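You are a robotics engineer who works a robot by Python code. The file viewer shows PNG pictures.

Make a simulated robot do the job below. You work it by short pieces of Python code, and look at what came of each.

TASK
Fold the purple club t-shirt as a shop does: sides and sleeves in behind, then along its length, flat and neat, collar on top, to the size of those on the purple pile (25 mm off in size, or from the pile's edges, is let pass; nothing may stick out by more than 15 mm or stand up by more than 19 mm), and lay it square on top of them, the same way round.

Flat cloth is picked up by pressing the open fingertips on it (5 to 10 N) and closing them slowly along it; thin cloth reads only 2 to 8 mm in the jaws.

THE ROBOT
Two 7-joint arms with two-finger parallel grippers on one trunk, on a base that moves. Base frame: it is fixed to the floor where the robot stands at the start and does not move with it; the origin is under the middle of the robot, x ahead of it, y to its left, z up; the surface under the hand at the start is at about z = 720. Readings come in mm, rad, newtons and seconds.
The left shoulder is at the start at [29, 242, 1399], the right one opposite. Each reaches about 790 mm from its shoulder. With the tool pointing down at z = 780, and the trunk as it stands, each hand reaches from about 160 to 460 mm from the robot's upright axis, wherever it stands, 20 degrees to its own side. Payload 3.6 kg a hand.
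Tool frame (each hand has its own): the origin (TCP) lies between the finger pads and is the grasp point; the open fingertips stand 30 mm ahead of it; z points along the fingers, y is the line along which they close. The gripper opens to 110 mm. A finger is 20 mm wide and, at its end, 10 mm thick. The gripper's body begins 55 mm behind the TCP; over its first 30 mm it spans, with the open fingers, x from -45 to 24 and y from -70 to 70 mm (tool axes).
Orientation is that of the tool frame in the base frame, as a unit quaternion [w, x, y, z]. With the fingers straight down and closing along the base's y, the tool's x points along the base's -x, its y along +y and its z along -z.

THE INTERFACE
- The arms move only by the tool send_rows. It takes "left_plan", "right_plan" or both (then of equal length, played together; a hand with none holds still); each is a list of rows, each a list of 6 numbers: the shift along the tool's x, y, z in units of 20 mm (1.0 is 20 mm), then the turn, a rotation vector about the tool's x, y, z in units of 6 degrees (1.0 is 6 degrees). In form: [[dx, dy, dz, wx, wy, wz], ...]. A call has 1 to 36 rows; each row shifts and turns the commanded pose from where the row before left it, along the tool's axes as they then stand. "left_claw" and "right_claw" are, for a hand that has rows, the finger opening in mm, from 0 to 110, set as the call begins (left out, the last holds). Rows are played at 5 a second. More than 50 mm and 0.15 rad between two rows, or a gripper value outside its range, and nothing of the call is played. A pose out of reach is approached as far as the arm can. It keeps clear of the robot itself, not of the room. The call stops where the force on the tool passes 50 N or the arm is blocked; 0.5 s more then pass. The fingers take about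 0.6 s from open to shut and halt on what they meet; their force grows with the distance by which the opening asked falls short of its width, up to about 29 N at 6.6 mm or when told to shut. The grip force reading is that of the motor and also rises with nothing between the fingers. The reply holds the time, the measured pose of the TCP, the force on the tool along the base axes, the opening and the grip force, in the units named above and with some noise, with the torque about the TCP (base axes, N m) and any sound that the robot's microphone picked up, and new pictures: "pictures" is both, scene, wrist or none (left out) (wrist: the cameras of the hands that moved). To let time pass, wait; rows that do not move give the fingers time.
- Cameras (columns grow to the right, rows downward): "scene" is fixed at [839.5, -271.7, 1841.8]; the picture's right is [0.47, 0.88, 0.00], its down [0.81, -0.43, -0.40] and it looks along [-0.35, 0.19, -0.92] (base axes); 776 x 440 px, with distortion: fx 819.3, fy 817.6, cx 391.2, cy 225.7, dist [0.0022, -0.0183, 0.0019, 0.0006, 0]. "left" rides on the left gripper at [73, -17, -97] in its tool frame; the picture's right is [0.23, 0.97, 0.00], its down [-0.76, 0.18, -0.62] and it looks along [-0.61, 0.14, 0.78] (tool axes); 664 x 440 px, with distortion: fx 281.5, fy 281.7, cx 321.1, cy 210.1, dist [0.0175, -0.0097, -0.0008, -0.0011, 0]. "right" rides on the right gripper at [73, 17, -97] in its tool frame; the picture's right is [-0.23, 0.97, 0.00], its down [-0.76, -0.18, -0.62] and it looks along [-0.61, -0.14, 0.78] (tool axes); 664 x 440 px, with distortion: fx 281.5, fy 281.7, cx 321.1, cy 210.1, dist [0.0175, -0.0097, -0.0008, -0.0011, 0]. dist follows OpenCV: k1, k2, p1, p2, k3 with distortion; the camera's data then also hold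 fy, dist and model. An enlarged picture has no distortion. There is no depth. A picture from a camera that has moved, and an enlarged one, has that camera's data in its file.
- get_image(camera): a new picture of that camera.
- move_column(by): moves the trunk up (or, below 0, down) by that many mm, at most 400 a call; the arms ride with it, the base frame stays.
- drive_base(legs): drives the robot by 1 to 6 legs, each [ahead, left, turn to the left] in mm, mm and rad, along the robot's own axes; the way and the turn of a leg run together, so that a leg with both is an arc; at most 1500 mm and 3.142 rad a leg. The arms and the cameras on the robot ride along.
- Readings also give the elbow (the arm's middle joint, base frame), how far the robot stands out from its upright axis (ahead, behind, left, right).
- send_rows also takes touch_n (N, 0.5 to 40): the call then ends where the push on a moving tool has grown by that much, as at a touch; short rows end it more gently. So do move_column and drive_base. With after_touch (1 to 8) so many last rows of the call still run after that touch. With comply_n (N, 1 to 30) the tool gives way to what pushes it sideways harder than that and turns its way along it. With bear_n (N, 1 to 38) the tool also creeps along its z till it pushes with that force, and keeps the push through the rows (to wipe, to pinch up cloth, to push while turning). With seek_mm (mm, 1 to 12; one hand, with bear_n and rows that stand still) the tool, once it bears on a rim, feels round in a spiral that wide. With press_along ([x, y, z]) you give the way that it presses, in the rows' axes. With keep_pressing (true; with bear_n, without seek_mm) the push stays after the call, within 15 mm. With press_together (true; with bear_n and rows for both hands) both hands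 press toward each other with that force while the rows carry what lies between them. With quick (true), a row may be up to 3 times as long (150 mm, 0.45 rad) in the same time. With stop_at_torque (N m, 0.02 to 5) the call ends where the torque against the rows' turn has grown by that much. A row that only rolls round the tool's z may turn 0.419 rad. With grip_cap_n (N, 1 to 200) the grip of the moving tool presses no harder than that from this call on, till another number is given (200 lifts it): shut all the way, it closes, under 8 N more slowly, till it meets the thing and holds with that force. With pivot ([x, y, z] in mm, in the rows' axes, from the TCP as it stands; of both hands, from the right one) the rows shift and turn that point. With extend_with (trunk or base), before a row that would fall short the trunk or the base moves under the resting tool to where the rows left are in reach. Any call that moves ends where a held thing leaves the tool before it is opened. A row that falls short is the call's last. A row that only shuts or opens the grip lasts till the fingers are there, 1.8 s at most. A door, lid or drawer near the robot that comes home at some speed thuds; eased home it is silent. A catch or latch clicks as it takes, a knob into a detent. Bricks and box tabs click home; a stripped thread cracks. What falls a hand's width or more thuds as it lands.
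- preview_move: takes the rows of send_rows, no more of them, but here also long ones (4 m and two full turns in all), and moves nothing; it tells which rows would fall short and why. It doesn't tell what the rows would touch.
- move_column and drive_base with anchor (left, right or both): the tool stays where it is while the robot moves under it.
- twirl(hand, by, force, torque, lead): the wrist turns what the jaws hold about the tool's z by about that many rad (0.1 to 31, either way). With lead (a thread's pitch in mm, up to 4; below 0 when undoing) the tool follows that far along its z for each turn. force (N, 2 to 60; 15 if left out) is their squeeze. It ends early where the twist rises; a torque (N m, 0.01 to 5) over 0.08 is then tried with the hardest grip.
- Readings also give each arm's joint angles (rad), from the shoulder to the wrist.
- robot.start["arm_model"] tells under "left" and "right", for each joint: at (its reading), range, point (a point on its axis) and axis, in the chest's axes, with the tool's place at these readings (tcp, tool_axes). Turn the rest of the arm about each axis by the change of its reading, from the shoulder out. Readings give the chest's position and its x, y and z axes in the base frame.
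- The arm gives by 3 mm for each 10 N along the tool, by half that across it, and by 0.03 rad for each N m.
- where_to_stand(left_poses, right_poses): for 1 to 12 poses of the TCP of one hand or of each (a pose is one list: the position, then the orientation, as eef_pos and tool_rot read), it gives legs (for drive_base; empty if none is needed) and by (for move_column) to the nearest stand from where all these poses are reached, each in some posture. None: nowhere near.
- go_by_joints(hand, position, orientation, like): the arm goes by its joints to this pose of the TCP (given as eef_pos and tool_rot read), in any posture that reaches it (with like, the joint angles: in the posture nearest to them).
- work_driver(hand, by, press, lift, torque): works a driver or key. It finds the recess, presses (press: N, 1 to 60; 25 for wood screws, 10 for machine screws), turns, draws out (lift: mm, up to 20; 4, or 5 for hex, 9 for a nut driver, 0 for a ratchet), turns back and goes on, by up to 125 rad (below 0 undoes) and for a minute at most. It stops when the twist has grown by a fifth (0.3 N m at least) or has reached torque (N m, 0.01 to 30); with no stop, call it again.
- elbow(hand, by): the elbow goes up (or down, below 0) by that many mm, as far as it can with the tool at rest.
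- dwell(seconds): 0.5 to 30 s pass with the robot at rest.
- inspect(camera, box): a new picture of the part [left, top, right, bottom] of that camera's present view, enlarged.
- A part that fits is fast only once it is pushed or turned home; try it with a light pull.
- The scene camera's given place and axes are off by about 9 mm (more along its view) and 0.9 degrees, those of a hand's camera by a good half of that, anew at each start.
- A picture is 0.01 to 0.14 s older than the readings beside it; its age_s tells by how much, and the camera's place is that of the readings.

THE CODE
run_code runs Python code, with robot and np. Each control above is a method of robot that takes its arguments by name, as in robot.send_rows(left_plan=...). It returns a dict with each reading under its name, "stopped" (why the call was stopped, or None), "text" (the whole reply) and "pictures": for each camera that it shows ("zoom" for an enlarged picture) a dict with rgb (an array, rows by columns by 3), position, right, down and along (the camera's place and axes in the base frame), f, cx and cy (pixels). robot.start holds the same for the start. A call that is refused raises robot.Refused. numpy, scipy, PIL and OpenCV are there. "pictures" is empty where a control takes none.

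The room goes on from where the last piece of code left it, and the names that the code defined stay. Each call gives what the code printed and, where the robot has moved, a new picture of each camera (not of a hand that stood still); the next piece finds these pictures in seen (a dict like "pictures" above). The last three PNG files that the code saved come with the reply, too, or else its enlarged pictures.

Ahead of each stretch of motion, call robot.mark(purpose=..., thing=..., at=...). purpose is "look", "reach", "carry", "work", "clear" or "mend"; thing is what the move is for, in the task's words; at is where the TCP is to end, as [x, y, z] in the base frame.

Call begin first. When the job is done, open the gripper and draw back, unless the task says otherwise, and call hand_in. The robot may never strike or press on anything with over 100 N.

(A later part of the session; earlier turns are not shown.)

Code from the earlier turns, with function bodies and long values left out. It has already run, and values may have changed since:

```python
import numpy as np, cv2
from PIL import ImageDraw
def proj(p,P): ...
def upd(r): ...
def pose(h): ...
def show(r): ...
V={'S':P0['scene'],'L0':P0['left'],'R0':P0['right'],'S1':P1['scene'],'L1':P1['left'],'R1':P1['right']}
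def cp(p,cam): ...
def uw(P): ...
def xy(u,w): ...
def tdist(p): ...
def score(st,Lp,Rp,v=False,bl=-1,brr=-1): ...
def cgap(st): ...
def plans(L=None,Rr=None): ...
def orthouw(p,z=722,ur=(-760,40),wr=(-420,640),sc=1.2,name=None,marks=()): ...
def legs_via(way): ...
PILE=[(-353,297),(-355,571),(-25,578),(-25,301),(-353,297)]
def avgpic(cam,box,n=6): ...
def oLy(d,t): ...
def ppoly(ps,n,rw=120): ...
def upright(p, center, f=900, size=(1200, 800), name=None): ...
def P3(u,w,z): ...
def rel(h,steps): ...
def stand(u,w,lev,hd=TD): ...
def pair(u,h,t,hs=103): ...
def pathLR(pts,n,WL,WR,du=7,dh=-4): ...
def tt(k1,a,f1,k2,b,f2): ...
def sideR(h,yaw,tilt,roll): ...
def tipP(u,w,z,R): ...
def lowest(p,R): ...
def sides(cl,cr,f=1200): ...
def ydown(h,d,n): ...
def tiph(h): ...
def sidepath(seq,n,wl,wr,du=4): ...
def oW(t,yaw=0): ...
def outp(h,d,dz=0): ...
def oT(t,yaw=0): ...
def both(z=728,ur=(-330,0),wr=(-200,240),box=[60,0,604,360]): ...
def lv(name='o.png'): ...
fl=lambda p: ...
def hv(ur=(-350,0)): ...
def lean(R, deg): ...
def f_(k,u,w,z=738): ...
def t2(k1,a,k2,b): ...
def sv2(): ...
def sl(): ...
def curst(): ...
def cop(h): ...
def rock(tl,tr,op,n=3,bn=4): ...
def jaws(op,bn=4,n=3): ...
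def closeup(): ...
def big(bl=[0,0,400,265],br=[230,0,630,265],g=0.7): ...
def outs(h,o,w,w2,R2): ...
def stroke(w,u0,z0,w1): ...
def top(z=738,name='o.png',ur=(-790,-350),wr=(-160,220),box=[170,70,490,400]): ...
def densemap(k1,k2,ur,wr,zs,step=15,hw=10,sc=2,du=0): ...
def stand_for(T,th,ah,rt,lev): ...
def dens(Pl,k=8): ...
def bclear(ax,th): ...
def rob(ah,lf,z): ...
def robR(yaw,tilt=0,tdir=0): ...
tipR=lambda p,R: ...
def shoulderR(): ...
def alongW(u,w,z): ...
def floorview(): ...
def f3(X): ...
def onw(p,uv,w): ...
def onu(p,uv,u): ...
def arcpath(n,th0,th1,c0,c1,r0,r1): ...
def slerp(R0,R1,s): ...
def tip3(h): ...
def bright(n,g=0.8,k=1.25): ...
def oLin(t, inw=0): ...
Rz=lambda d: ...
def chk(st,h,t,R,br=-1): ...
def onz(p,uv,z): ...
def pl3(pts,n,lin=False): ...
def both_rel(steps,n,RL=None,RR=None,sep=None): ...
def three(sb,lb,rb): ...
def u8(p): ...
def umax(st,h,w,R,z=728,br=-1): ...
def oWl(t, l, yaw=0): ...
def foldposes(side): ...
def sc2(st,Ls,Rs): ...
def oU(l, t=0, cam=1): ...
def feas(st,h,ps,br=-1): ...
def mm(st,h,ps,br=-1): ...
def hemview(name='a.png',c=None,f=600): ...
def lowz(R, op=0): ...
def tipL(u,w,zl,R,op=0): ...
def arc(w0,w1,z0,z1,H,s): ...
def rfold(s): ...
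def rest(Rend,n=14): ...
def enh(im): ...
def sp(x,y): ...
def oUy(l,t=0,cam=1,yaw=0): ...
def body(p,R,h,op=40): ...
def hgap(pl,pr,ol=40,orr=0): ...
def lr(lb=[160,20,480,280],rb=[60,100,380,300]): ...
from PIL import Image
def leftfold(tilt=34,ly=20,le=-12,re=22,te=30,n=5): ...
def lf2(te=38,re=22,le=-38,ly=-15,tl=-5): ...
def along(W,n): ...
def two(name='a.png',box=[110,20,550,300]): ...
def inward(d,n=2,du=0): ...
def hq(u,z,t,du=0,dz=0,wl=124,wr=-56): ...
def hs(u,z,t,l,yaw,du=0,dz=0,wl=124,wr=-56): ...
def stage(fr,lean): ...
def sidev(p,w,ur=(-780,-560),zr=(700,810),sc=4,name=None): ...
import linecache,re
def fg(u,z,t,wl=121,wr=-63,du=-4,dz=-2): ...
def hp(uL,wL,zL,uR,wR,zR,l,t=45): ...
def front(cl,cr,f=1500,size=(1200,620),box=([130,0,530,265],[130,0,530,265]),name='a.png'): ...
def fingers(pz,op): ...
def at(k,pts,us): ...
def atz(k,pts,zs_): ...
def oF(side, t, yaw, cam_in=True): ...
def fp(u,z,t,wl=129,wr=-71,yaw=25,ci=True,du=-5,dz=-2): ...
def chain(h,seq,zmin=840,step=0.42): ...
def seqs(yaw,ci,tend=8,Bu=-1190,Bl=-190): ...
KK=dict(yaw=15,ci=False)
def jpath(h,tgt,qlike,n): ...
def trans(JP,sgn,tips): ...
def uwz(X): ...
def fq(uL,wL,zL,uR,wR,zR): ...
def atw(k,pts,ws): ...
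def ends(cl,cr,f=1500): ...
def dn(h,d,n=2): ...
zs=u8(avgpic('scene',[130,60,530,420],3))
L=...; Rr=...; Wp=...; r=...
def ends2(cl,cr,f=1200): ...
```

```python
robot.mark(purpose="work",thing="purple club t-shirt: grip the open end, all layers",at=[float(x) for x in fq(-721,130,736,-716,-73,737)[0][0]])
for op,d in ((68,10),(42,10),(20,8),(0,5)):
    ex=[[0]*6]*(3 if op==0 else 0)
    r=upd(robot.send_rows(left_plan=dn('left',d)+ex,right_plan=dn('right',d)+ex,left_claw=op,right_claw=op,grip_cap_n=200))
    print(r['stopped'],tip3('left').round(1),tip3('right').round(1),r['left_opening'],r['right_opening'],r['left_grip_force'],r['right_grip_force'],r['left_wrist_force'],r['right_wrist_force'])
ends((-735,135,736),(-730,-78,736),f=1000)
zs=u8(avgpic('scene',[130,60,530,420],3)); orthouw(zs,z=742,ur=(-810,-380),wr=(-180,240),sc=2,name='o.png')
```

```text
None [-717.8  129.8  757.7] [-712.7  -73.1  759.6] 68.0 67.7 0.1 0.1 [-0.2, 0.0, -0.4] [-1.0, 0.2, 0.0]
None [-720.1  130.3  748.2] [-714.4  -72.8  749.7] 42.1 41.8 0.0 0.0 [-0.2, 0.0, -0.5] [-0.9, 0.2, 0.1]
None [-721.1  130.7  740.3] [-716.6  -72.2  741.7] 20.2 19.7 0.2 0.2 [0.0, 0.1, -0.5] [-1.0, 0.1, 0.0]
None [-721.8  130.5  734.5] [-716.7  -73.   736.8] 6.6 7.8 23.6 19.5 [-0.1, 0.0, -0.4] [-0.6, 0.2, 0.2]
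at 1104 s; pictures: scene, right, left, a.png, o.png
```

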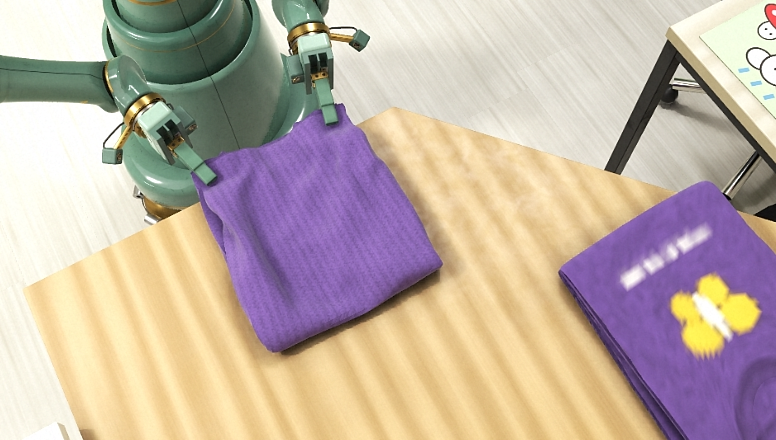

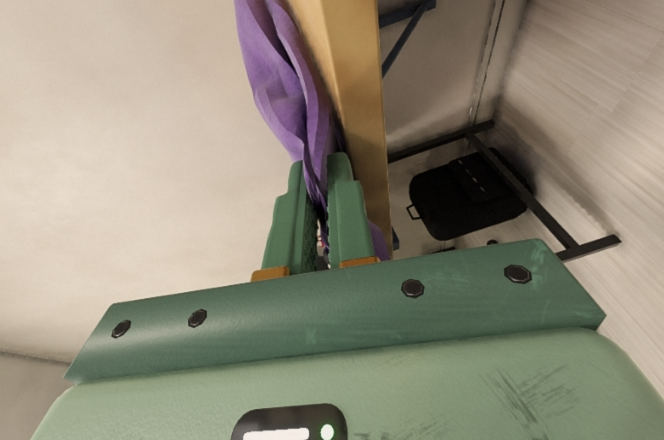

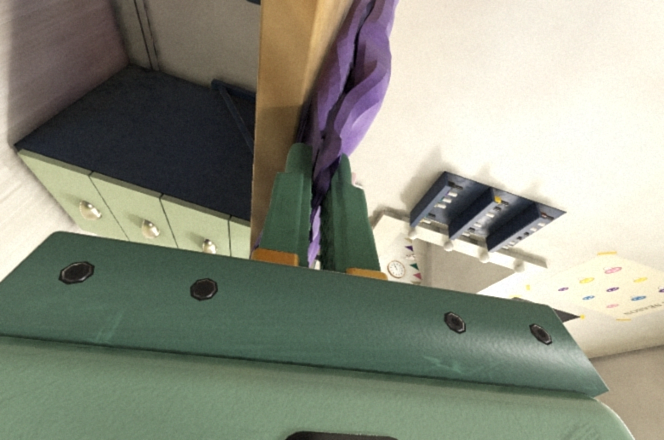

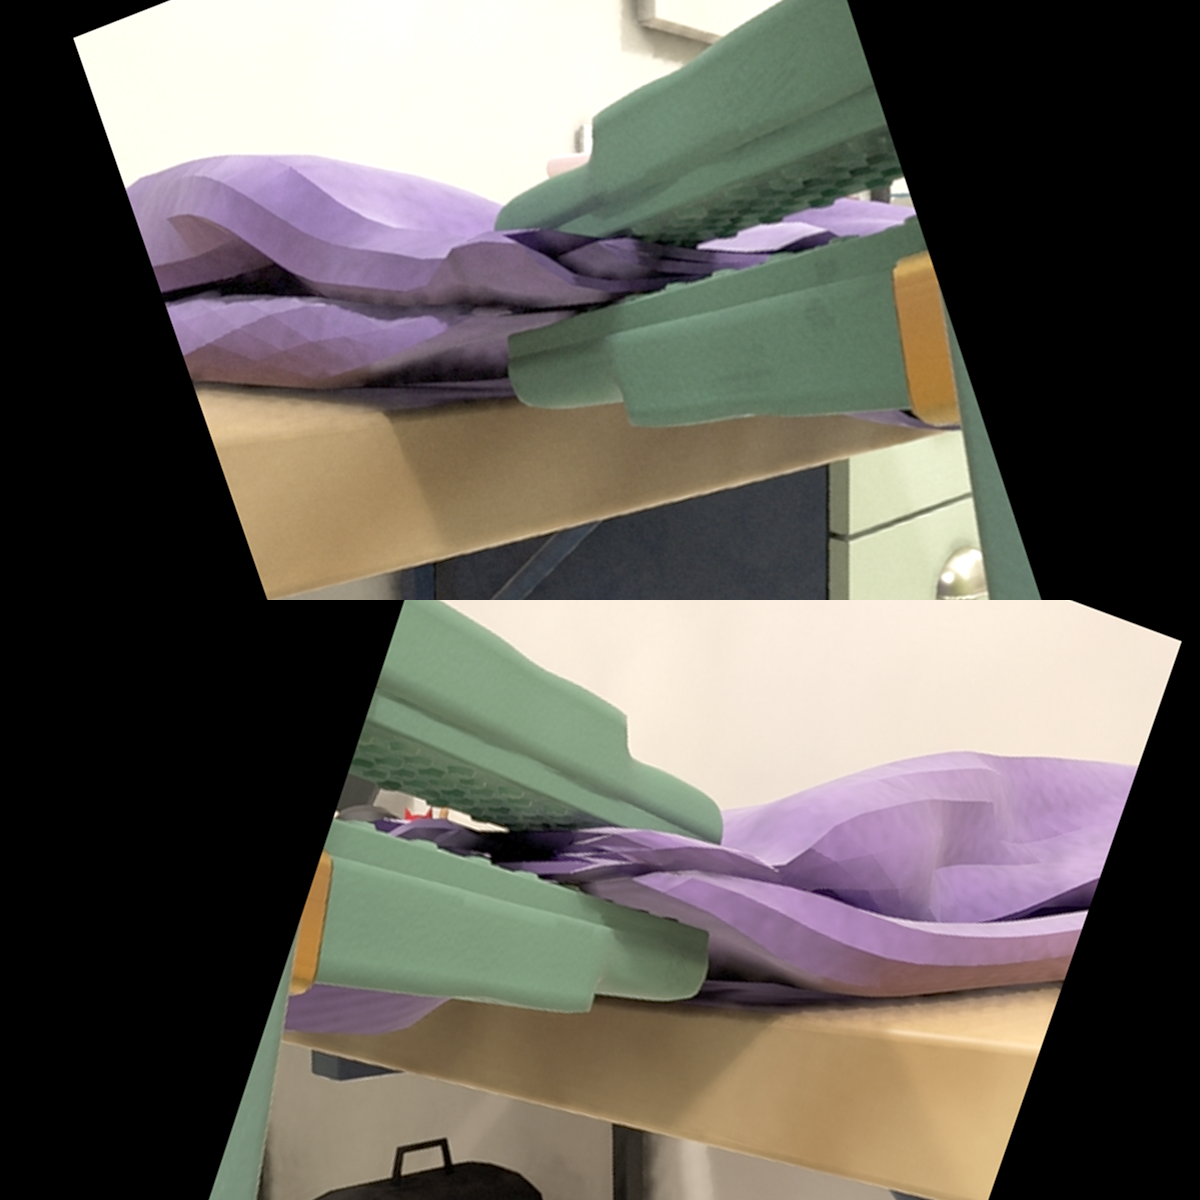

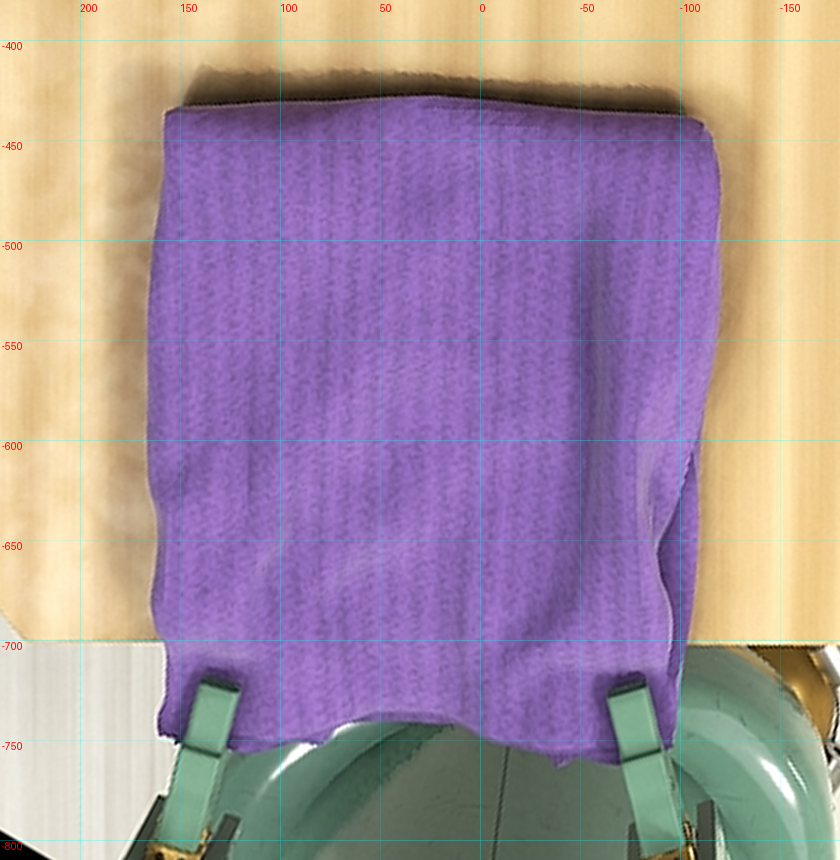

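```python
def fk2(u,z,t,wc=28.7,sp=209): return fp(u,z,t,wl=wc+sp/2,wr=wc-sp/2,**KK)
LIFT=[fk2(-712,792,72,sp=205),fk2(-686,866,58,sp=208),fk2(-640,934,45),fk2(-590,985,35),fk2(-560,1030,28),fk2(-550,1075,26)]
L=along([pose('left')]+[w[0] for w in LIFT],26); Rr=along([pose('right')]+[w[1] for w in LIFT],26)
pl=plans(L,Rr); print(robot.preview_move(**pl)['text'][:900]); print(min(hgap(a,b,7,7) for a,b in zip(L,Rr)))
for su in (-1190,-1050,-960,-940):
    print(su,round(cgap(stand(su,29,-190))),round(score(stand(su,29,-190),[LIFT[-1][0]],[LIFT[-1][1]],True),2))
```

```text
every row is in reach
159.99967754409406
  L ext 479 [ 1.6  0.5 -1.1  1.5  1.7 -1.7 -0.2] [  86.  188. 1172.] | R ext 484 [ 1.6  0.5 -1.2  1.5  1.7 -1.7 -0.2] [ 118. -543. 1181.] | arms 225 trunk 471
-1190 348 1.35
  L ext 344 [ 1.6  0.7 -1.2  2.1  1.8 -1.8  0.3] [ 188.  255. 1186.] | R ext 349 [ 1.6  0.7 -1.2  2.1  1.8 -1.8  0.3] [ 226. -599. 1181.] | arms 225 trunk 388
-1050 208 1.35
  L ext 259 [ 1.6  0.8 -1.2  2.5  1.9 -1.9  0.6] [ 269.  270. 1187.] | R ext 264 [ 1.5  0.7 -1.1  2.4  1.9 -2.   0.6] [ 309. -603. 1169.] | arms 225 trunk 309
-960 118 1.35
  none True False
-940 98 -9
at 1104 s; pictures: scene
```

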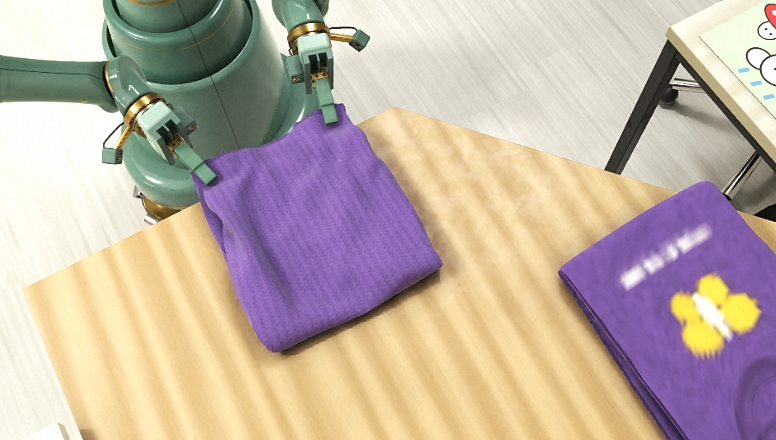

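```python
robot.mark(purpose="carry",thing="folded purple club t-shirt to the purple pile",at=[float(x) for x in fk2(-78,795,0,wc=441)[0][0]])
r=upd(robot.send_rows(**pl)); show(r); print(tip3('left').round(1),tip3('right').round(1))
two('a.png',[150,0,510,240])
zs=u8(avgpic('scene',[130,20,530,400],3)); Image.fromarray(zs['rgb']).resize((1050,1000)).save('z.png')
```

```text
t 1109.2 stopped: None
left [ 360.6  -55.1 1099. ] z [ 0.43 -0.25 -0.87] y [0.9  0.03 0.44] F [-0.2, -0.2, -1.1] open 6.4 grip 22.3 elbow [74.1, 196.1, 1234.9] q [1.792, 0.536, -1.531, 1.464, 1.838, -1.398, -0.276]
right [ 374.3 -279.2 1100.5] z [ 0.41  0.28 -0.87] y [-0.9  -0.04 -0.44] F [-0.4, 0.2, -1.3] open 7.7 grip 18.5 elbow [105.0, -550.3, 1260.9] q [1.901, 0.52, -1.695, 1.44, 1.902, -1.279, -0.316]
base [-257.8, -197.0, 0.046] chest [-210.0, -192.0, 1209.3] [0.9908, 0.0432, -0.1284] travel [-323.0, 440.0] out [660.0, 300.0, 440.0, 440.0]
["left joints allow a turn about the tool's z of: [2.793, -3.84]", "right joints allow a turn about the tool's z of: [3.84, -2.793]"]
[-554.9  132.3 1073. ] [-550.8  -76.4 1074.5]
at 1110 s; pictures: scene, right, left, a.png, z.png
```

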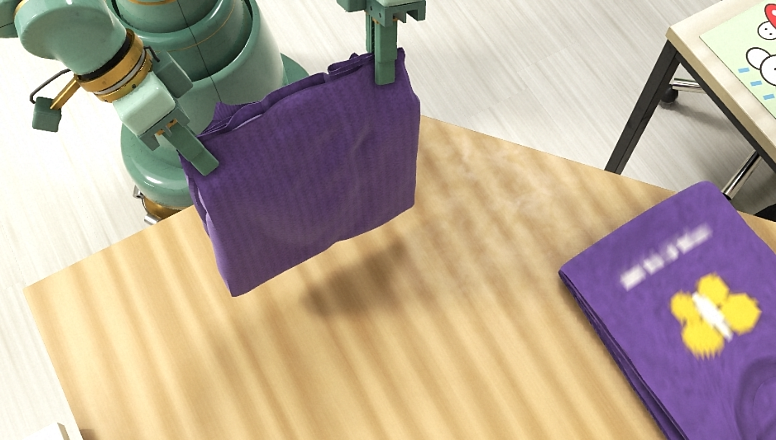

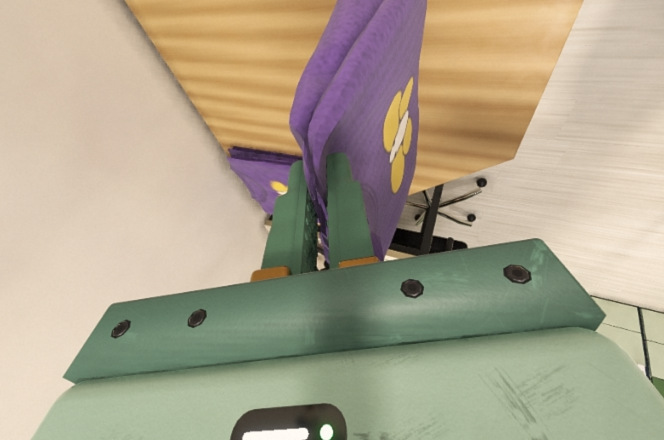

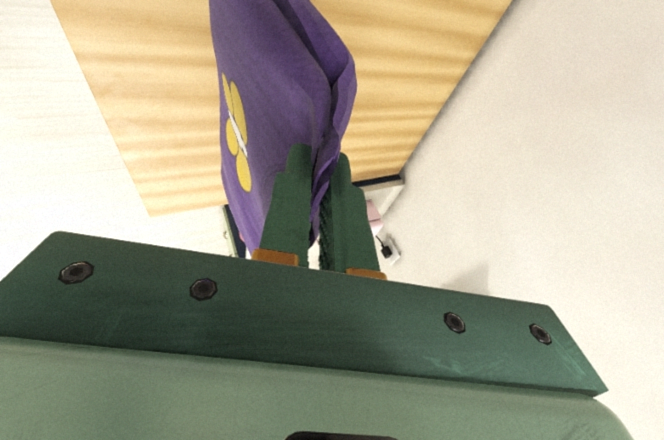

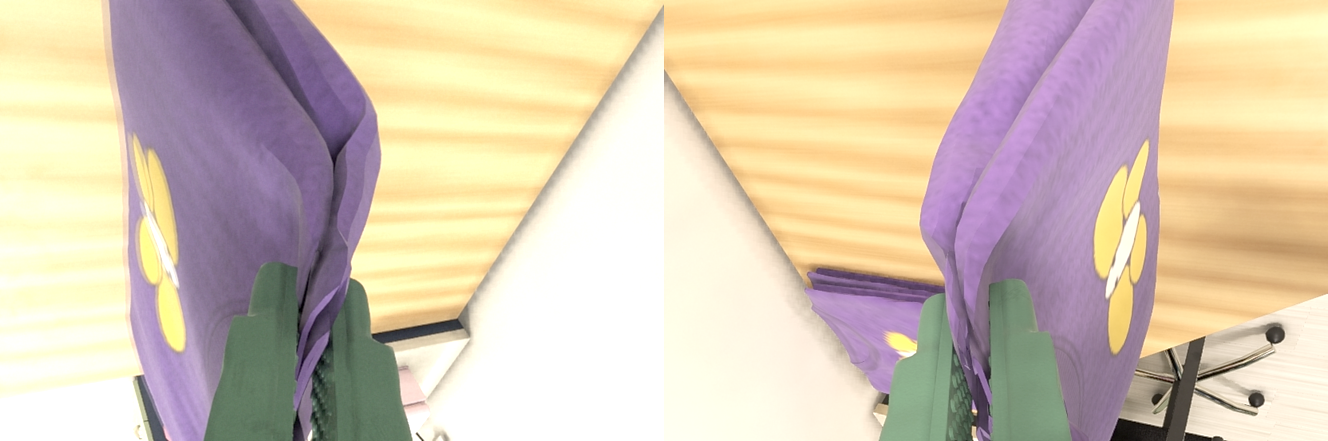

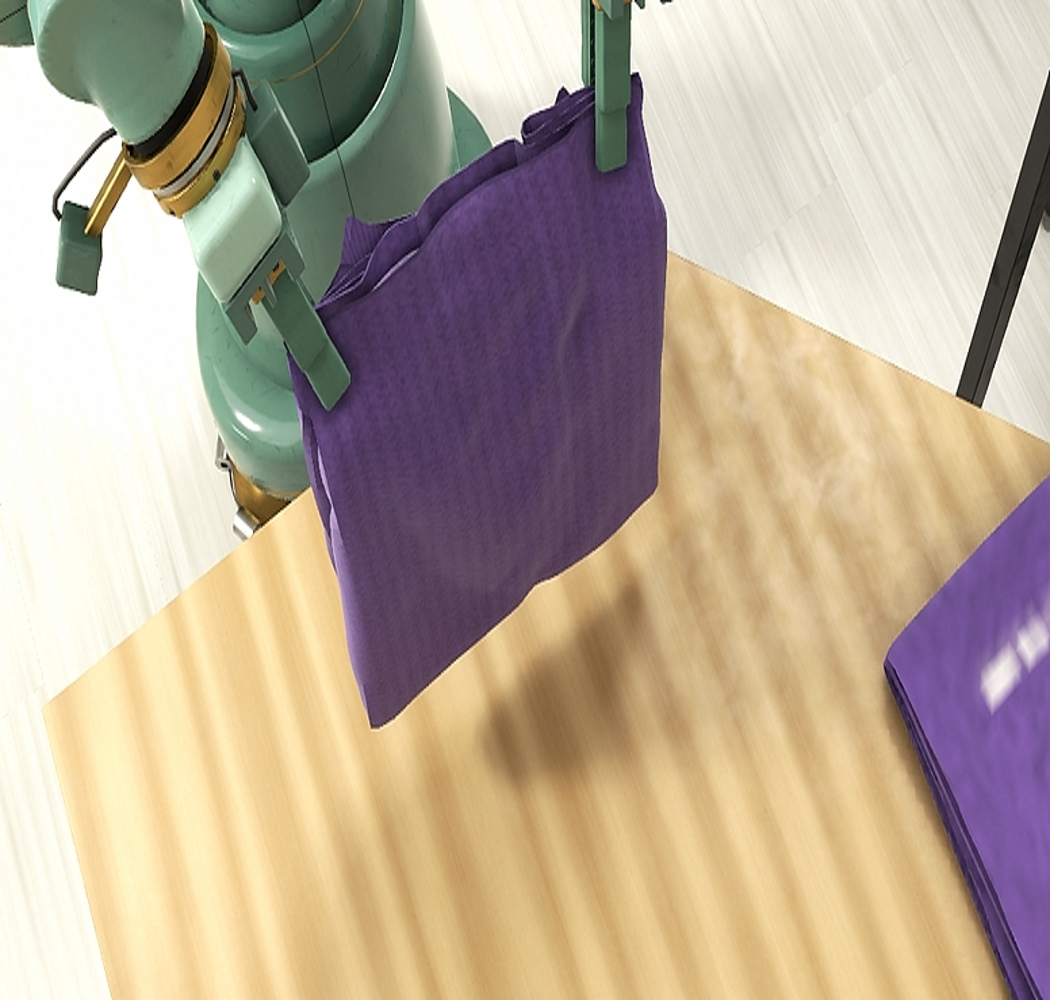

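```python
sp=cp(robot.get_image(camera='scene')['pictures']['scene'],'scene')
for nm,q,z in (('desk corner',(668,30),740),('desk edge far',(776,135),740),('desk front',(700,0),740),('chair wheel',(668,95),20),('chair2',(690,72),60)):
    print(nm,uw(onz(sp,q,z)).round(0))
rp=cp(robot.get_image(camera='right')['pictures']['right'],'right')
for q in ((482,183),(472,219),(447,247),(465,245),(421,222)): print(q,uw(onz(rp,q,25)).round(0))
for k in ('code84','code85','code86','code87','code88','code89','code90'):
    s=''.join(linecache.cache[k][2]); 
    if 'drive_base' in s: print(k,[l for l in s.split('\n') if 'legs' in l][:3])
for su in (-1000,-950,-900,-850,-800,-770): print(su,[round(cgap(stand(su,441,lev))) for lev in (-190,-260,-330,-350)],round(tdist(xy(su,441))))
```

```text
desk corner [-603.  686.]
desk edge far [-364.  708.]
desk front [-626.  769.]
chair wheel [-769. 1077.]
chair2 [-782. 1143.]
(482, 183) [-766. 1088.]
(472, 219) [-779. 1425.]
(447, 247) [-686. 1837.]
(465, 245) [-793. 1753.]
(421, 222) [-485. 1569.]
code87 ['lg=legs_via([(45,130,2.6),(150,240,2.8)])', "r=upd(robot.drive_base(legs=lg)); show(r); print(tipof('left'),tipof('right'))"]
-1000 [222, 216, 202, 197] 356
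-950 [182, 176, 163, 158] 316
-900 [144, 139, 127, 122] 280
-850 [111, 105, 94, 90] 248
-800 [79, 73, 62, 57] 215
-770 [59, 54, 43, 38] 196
at 1110 s; pictures: none, as the robot has not moved
```

```python
S1=stand(-1010,441,-190)
lg=legs_via([(S1[0],S1[1],2.6)]); print(lg)
r=upd(robot.drive_base(legs=lg)); show(r); print(tip3('left').round(1),tip3('right').round(1))
two('a.png',[100,0,560,300])
```

```text
chest gaps [332, 314, 297, 279, 261, 245, 233, 227, 226, 231]
[[182.7445527735374, 415.6090354447937, -0.0006214394481474303]]
t 1113.5 stopped: None
left [ 522.9  374.4 1099.5] z [ 0.44 -0.24 -0.87] y [0.9  0.05 0.44] F [-0.3, -0.3, -0.7] open 6.4 grip 22.2 elbow [234.0, 623.2, 1235.0] q [1.792, 0.536, -1.529, 1.466, 1.838, -1.398, -0.276]
right [ 540.1  150.3 1100.7] z [ 0.41  0.28 -0.87] y [-0.9  -0.05 -0.44] F [-0.1, -0.1, -1.2] open 7.7 grip 19.1 elbow [274.0, -123.0, 1260.9] q [1.901, 0.52, -1.695, 1.44, 1.902, -1.279, -0.316]
base [-88.5, 228.3, 0.054] chest [-45.8, 229.8, 1209.5] [0.9902, 0.0552, -0.1281] travel [-323.0, 440.0] out [660.0, 300.0, 440.0, 440.0]
[-374.3  554.6 1073.5] [-366.9  345.7 1074.7]
at 1114 s; pictures: scene, right, left, a.png
```

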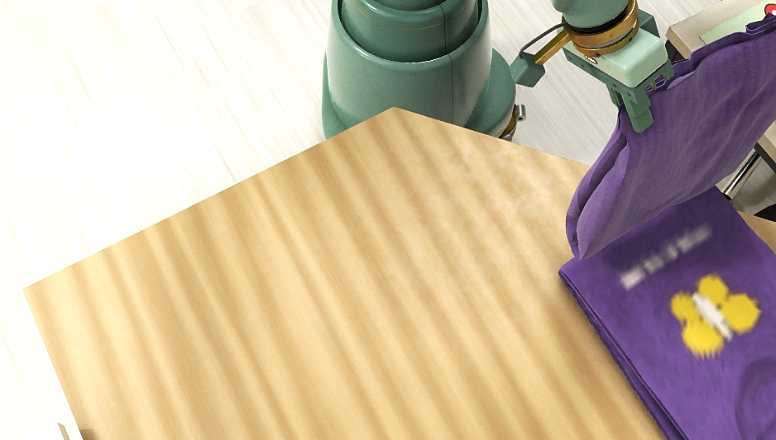

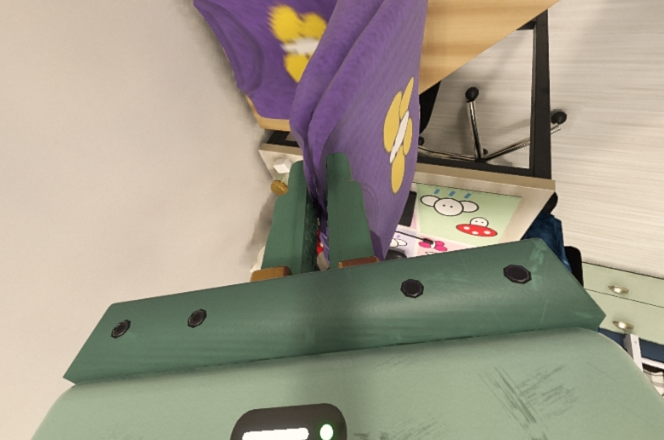

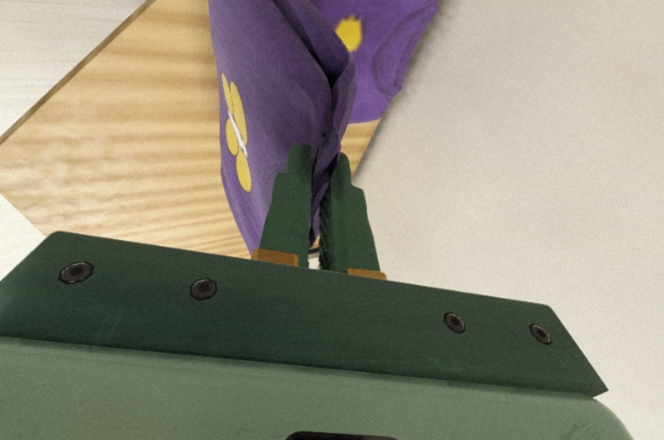

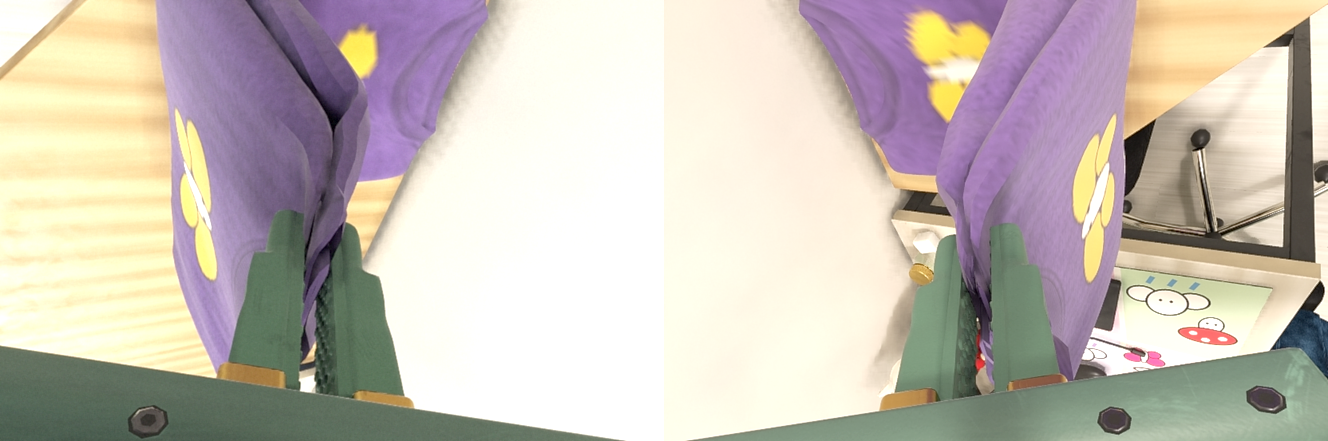

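```python
print(uw(np.array(curst()[:2])), curst())
for su,lev in ((-1010,-340),(-900,-340),(-775,-340),(-775,-260),(-800,-190)):
    print(su,lev,round(score(stand(su,441,lev),[pose('left')],[pose('right')],True),2))
PL=[fk2(-385,1045,5,441),fk2(-335,1020,2,441),fk2(-270,990,2,441),fk2(-200,935,2,441),fk2(-135,860,2,441),fk2(-70,795,2,441),fk2(-60,850,10,441)]
for su,lev in ((-775,-340),(-765,-340),(-765,-365)):
    print(su,lev,round(cgap(stand(su,441,lev))),round(score(stand(su,441,lev),[p[0] for p in PL],[p[1] for p in PL],su==-765 and lev==-340),2))
```

```text
[-1004.20079668   442.53162592] (-88.5, 228.3, np.float64(3.093972093706445), -189.70000000000005)
  L ext 476 [ 1.8  0.4 -0.8  1.5  2.1 -2.4  0.2] [ 308.  585. 1066.] | R ext 487 [ 1.8  0.3 -0.7  1.5  2.1 -2.5  0.2] [ 344.  -70. 1060.] | arms 225 trunk 450
-1010 -340 1.35
  L ext 382 [ 1.9  0.6 -0.9  2.   2.4 -2.4  0.6] [ 391.  641. 1083.] | R ext 394 [ 1.9  0.5 -0.9  1.9  2.3 -2.4  0.6] [ 432. -130. 1087.] | arms 225 trunk 417
-900 -340 1.35
  L ext 290 [ 2.5  0.8 -1.4  2.3  2.5 -1.8  0.5] [ 420.  702. 1201.] | R ext 301 [ 2.4  0.7 -1.3  2.3  2.5 -1.9  0.6] [ 487. -182. 1189.] | arms 225 trunk 308
-775 -340 1.32
  L ext 259 [ 1.6  0.7 -0.8  2.4  2.4 -2.4  0.9] [ 477.  665. 1115.] | R ext 272 [ 1.7  0.6 -0.9  2.4  2.3 -2.3  0.9] [ 519. -151. 1126.] | arms 225 trunk 309
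-775 -260 1.35
  L ext 275 [ 1.5  0.8 -1.1  2.4  1.9 -2.   0.5] [ 406.  692. 1170.] | R ext 288 [ 1.6  0.7 -1.2  2.3  1.9 -1.9  0.5] [ 455. -182. 1186.] | arms 225 trunk 331
-800 -190 1.35
-775 -340 44 0.52
  L ext 320 [ 2.5  0.8 -1.5  2.2  2.7 -1.7  0.5] [ 448.  692. 1195.] | R ext 325 [ 2.4  0.8 -1.4  2.2  2.7 -1.8  0.5] [ 493. -188. 1186.] | arms 225 trunk 294
  L ext 355 [ 2.3  0.7 -1.5  2.1  2.6 -1.8  0.4] [ 475.  684. 1163.] | R ext 360 [ 2.3  0.7 -1.4  2.1  2.6 -1.9  0.4] [ 518. -178. 1155.] | arms 225 trunk 342
  L ext 399 [ 2.   0.7 -1.3  1.9  2.5 -2.   0.3] [ 508.  667. 1109.] | R ext 404 [ 2.1  0.7 -1.4  1.9  2.5 -1.9  0.3] [ 540. -162. 1123.] | arms 225 trunk 405
  L ext 449 [ 1.7  0.5 -1.1  1.7  2.3 -2.2  0.3] [ 535.  634. 1032.] | R ext 454 [ 1.7  0.5 -1.1  1.6  2.3 -2.2  0.3] [ 569. -122. 1032.] | arms 225 trunk 464
  L ext 504 [ 1.8  0.5 -1.3  1.4  2.2 -1.8 -0.1] [ 545.  613. 1030.] | R ext 509 [ 1.8  0.5 -1.4  1.3  2.2 -1.8 -0.2] [ 577. -101. 1034.] | arms 225 trunk 472
  L ext 570 [ 1.8  0.3 -1.5  0.9  2.2 -1.6 -0.5] [ 565.  552. 1025.] | R ext 575 [ 1.8  0.2 -1.6  0.8  2.2 -1.6 -0.6] [ 592.  -34. 1029.] | arms 225 trunk 438
  L ext 549 [ 1.7  0.3 -1.3  1.   2.  -1.7 -0.4] [ 559.  574. 1027.] | R ext 554 [ 1.8  0.3 -1.3  1.   2.  -1.7 -0.4] [ 588.  -59. 1029.] | arms 225 trunk 452
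-765 -340 37 0.48
-765 -365 31 0.17
at 1114 s; pictures: none, as the robot has not moved
```

```python
r=upd(robot.move_column(by=-340-curst()[3],anchor='both')); print(r['stopped'],tip3('left').round(1),tip3('right').round(1),curst())
if not r['stopped']:
    S2=stand(-778,441,-340)
    lg=legs_via([(S2[0],S2[1],2.8)]); print(lg)
    r=upd(robot.drive_base(legs=lg,anchor='both')); show(r); print(tip3('left').round(1),tip3('right').round(1),uw(np.array(curst()[:2])),curst(),cgap(curst()))
```

```text
None [-374.2  554.6 1073.5] [-366.3  345.9 1075.2] (-88.6, 228.1, np.float64(3.093972093706445), -339.0)
chest gaps [186, 168, 151, 135, 120, 105, 90, 75, 61, 46]
[[226.28940030112227, -3.2990284094066844, -0.0051307809441587734]]
t 1122.9 stopped: None
left [ 526.8  372.2 1099.3] z [ 0.44 -0.24 -0.87] y [0.9  0.03 0.44] F [-0.2, -0.1, -1.0] open 6.4 grip 22.5 elbow [415.0, 700.3, 1204.9] q [2.545, 0.822, -1.414, 2.316, 2.447, -1.724, 0.478]
right [ 542.7  148.1 1100.8] z [ 0.41  0.29 -0.87] y [-0.9  -0.04 -0.44] F [-0.4, 0.0, -1.2] open 7.7 grip 19.3 elbow [444.2, -192.0, 1229.1] q [2.672, 0.787, -1.567, 2.286, 2.421, -1.588, 0.401]
base [133.5, 234.8, 0.042] chest [239.7, 240.8, 1059.5] [0.9576, 0.0445, -0.2846] travel [-173.0, 590.0] out [430.0, 320.0, 520.0, 500.0]
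[-370.5  552.3 1073.3] [-364.4  343.4 1074.8] [-782.1258665   439.53573114] (133.5, 234.8, np.float64(2.4064227395494577), -339.70000000000005) 47.19854506689873
at 1123 s; pictures: scene, left
```

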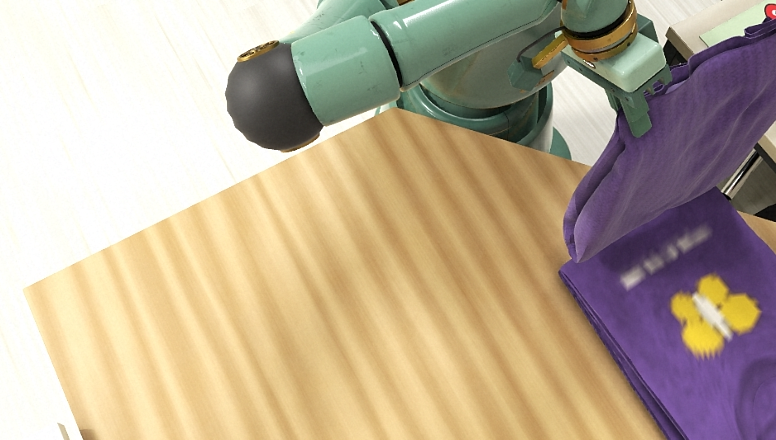

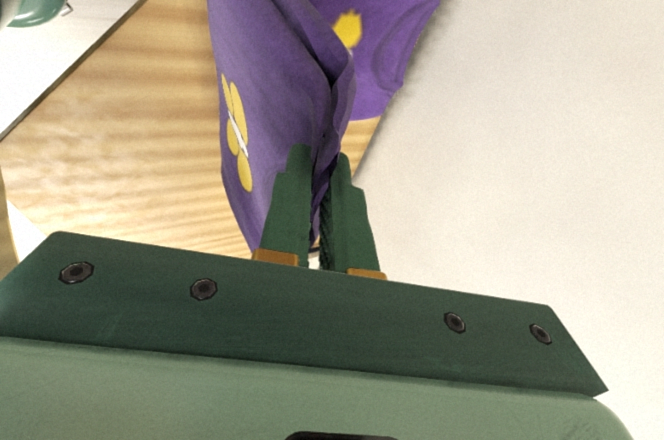

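```python
zs=u8(avgpic('scene',[530,60,776,300],4)); V['s']=zs; print(zs['rgb'].shape)
I=Image.fromarray(zs['rgb']).resize((zs['rgb'].shape[1]*2,zs['rgb'].shape[0]*2),Image.BICUBIC); D=ImageDraw.Draw(I)
p,R=pose('right')
for x in (-10,10):
    for y in (-14,-4,4,14):
        q=proj(zs,(p+R@np.array([x,y,30]))[None])[0]*2; D.ellipse([q[0]-2,q[1]-2,q[0]+2,q[1]+2],fill=(255,0,0))
for a,b in (((-353,297),(-353,571)),((-353,297),(-25,303)),((-353,571),(-25,581))):
    q=proj(zs,np.array([P3(*a,758),P3(*b,758)]))*2; D.line([tuple(q[0]),tuple(q[1])],fill=(255,255,0))
I.save('z.png'); print(PILE if not isinstance(PILE,dict) else PILE.keys())
for z in (775,785,795): print(z,uw(onz(cp(seen['scene'],'scene'),(579,262),z)).round(0))
```

```text
(443, 776, 3)
[(-353, 297), (-355, 571), (-25, 578), (-25, 301), (-353, 297)]
775 [-334.  314.]
785 [-332.  310.]
795 [-330.  306.]
at 1123 s; pictures: z.png
```

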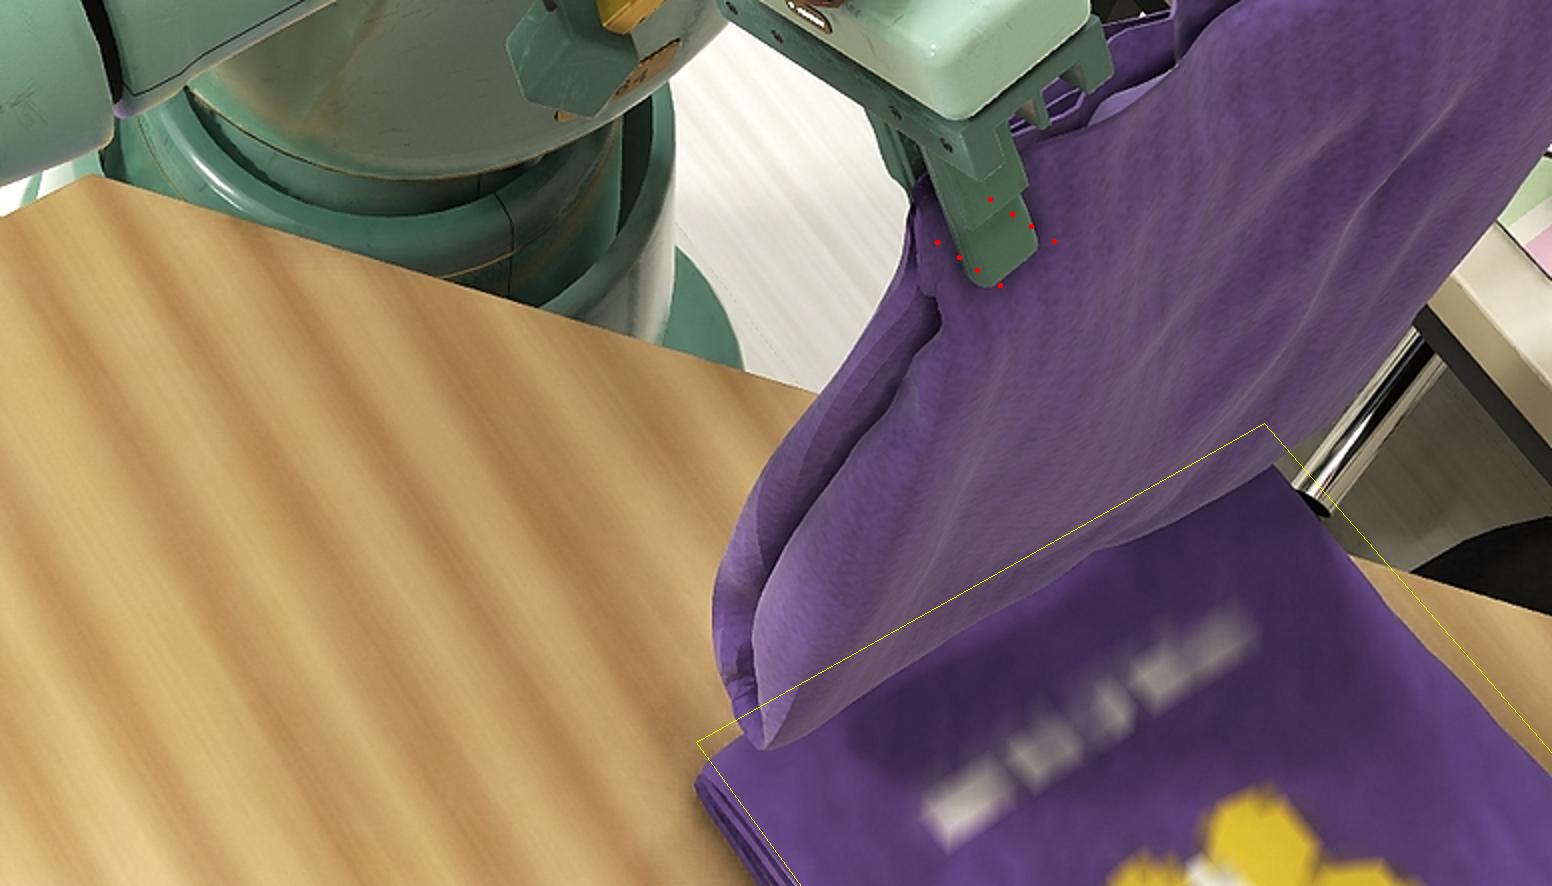

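```python
for nm,q in (('near-right',(559.5,272)),('near-left',(708,181)),('left edge',(776,262)),('right edge',(668,440))):
    print(nm,[uw(onz(sp,q,z)).round(0).tolist() for z in (740,750,758)])
for nm,q in (('near-right',(700,780)),('near edge',(735,738)),('left',(1275,467)),('left',(1395,610)),('left',(1552,770)),('right',(800,886))):
    print(nm,[uw(onz(zs,np.array(q)/2,z)).round(0).tolist() for z in (740,750,758)])
ims=[]
for h in ('left','right'):
    V[h[0]]=u8(avgpic(h,[150,0,510,240],3)); ims.append(orthouw(V[h[0]],z=752,ur=(-400,40),wr=(250,640),sc=1.6,marks=[PILE]))
ims.append(orthouw(sp,z=752,ur=(-400,40),wr=(250,640),sc=1.6,marks=[PILE]))
Image.fromarray(np.hstack(ims)).save('o.png')
```

```text
near-right [[-343.0, 295.0], [-341.0, 292.0], [-339.0, 289.0]]
near-left [[-353.0, 569.0], [-351.0, 562.0], [-349.0, 557.0]]
left edge [[-203.0, 570.0], [-202.0, 564.0], [-201.0, 559.0]]
right edge [[-80.0, 285.0], [-80.0, 281.0], [-80.0, 278.0]]
near-right [[-344.0, 296.0], [-342.0, 292.0], [-340.0, 289.0]]
near edge [[-351.0, 318.0], [-349.0, 314.0], [-347.0, 311.0]]
left [[-340.0, 573.0], [-337.0, 567.0], [-336.0, 562.0]]
left [[-266.0, 574.0], [-265.0, 568.0], [-263.0, 563.0]]
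left [[-183.0, 583.0], [-182.0, 576.0], [-182.0, 571.0]]
right [[-289.0, 305.0], [-287.0, 301.0], [-286.0, 298.0]]
at 1123 s; pictures: o.png
```

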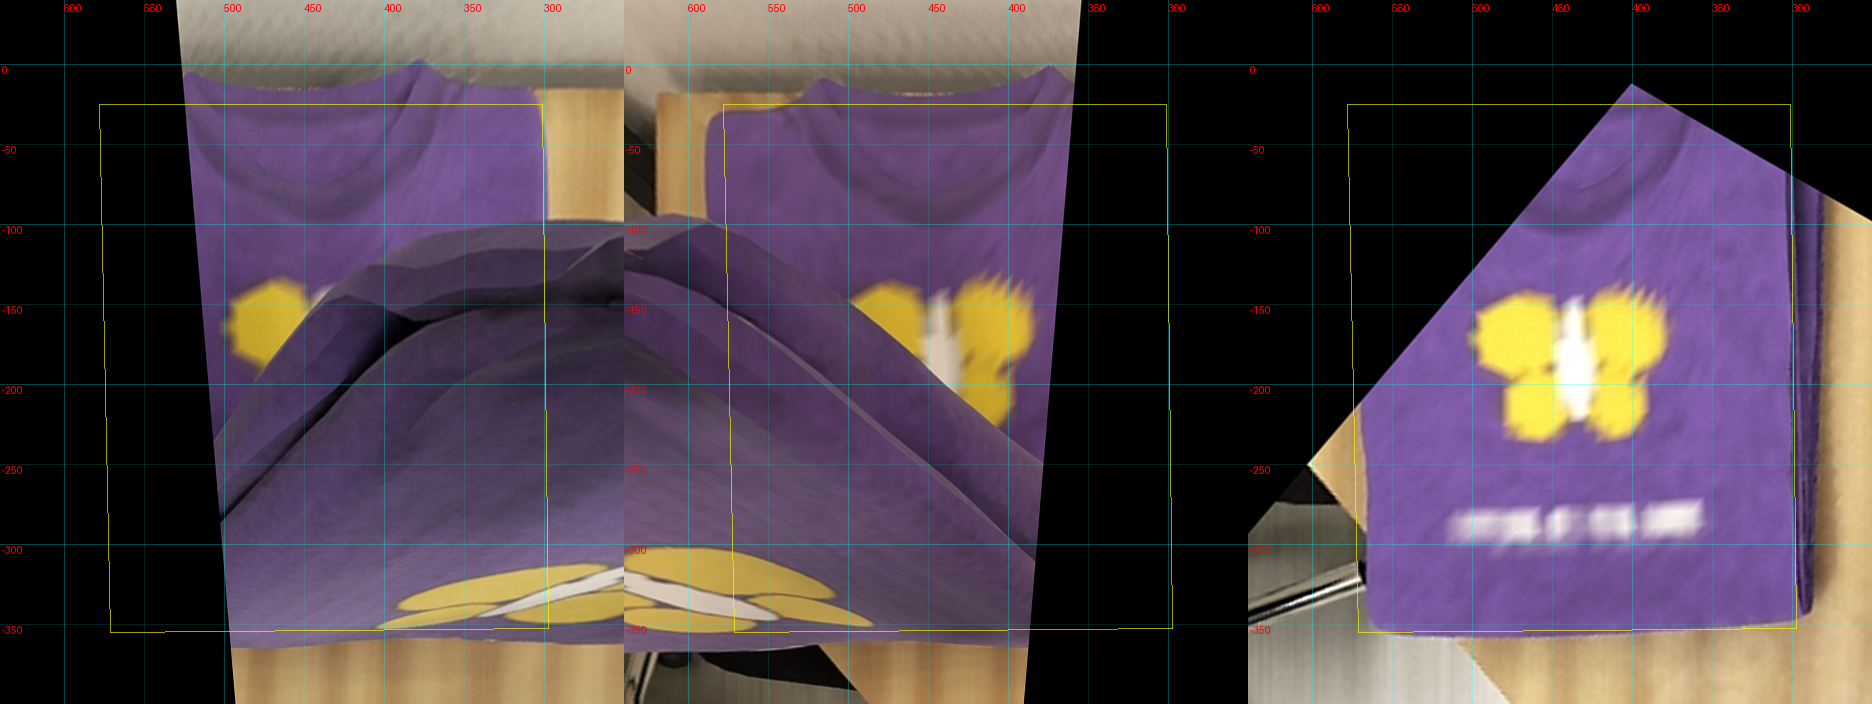

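```python
WC=441.5
LAY=[fk2(-380,1066,14,WC),fk2(-374,1024,4,WC),fk2(-310,1003,0,WC),fk2(-245,975,-2,WC),fk2(-190,935,-2,WC),fk2(-148,885,0,WC),fk2(-118,840,0,WC),fk2(-95,808,2,WC),fk2(-80,795,2,WC),fk2(-62,800,2,WC),fk2(-62,860,8,WC)]
print(robot.preview_move(**plans([p[0] for p in LAY],[p[1] for p in LAY]))['text'][:900])
for p in LAY[-4:]:
    A=uwz(np.vstack([body(*p[0],'left',60),body(*p[1],'right',60)])); print('max u',A[:,0].max().round(0),'w',A[:,1].min().round(0),A[:,1].max().round(0))
L=ppoly([pose('left')]+[p[0] for p in LAY[:2]],8); Rr=ppoly([pose('right')]+[p[1] for p in LAY[:2]],8)
pl=plans(L,Rr); pv=robot.preview_move(**pl); print(pv['text'][:300])
```

```text
every row is in reach
max u -28.0 w 204.0 679.0
max u -13.0 w 204.0 679.0
max u 5.0 w 204.0 679.0
max u -3.0 w 204.0 679.0
every row is in reach
at 1123 s; pictures: scene
```

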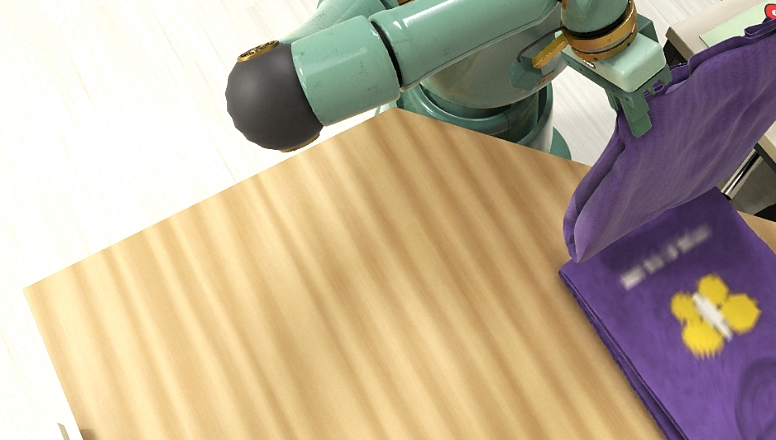

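```python
Wp=[fk2(-384,1068,7,WC),fk2(-381,1028,3,WC)]
L=ppoly([pose('left')]+[p[0] for p in Wp],9); Rr=ppoly([pose('right')]+[p[1] for p in Wp],9)
pl=plans(L,Rr); pv=robot.preview_move(**pl); print(pv['text'][:300])
if pv['text'].startswith('every row'):
    r=upd(robot.send_rows(**pl)); print(r['stopped'],tip3('left').round(1),tip3('right').round(1),r['left_opening'],r['right_opening'],r['left_wrist_force'],r['right_wrist_force'])
    zs=u8(avgpic('scene',[500,120,776,330],3)); V['s']=zs; Image.fromarray(zs['rgb']).resize((1164,885)).save('z.png'); bright('z.png',0.8,1.1)
```

```text
every row is in reach
None [-385.3  545.9 1026.3] [-381.1  336.9 1027.7] 6.2 7.7 [-0.4, -0.1, -1.0] [-0.1, -0.2, -1.2]
at 1127 s; pictures: scene, right, left, z.png
```

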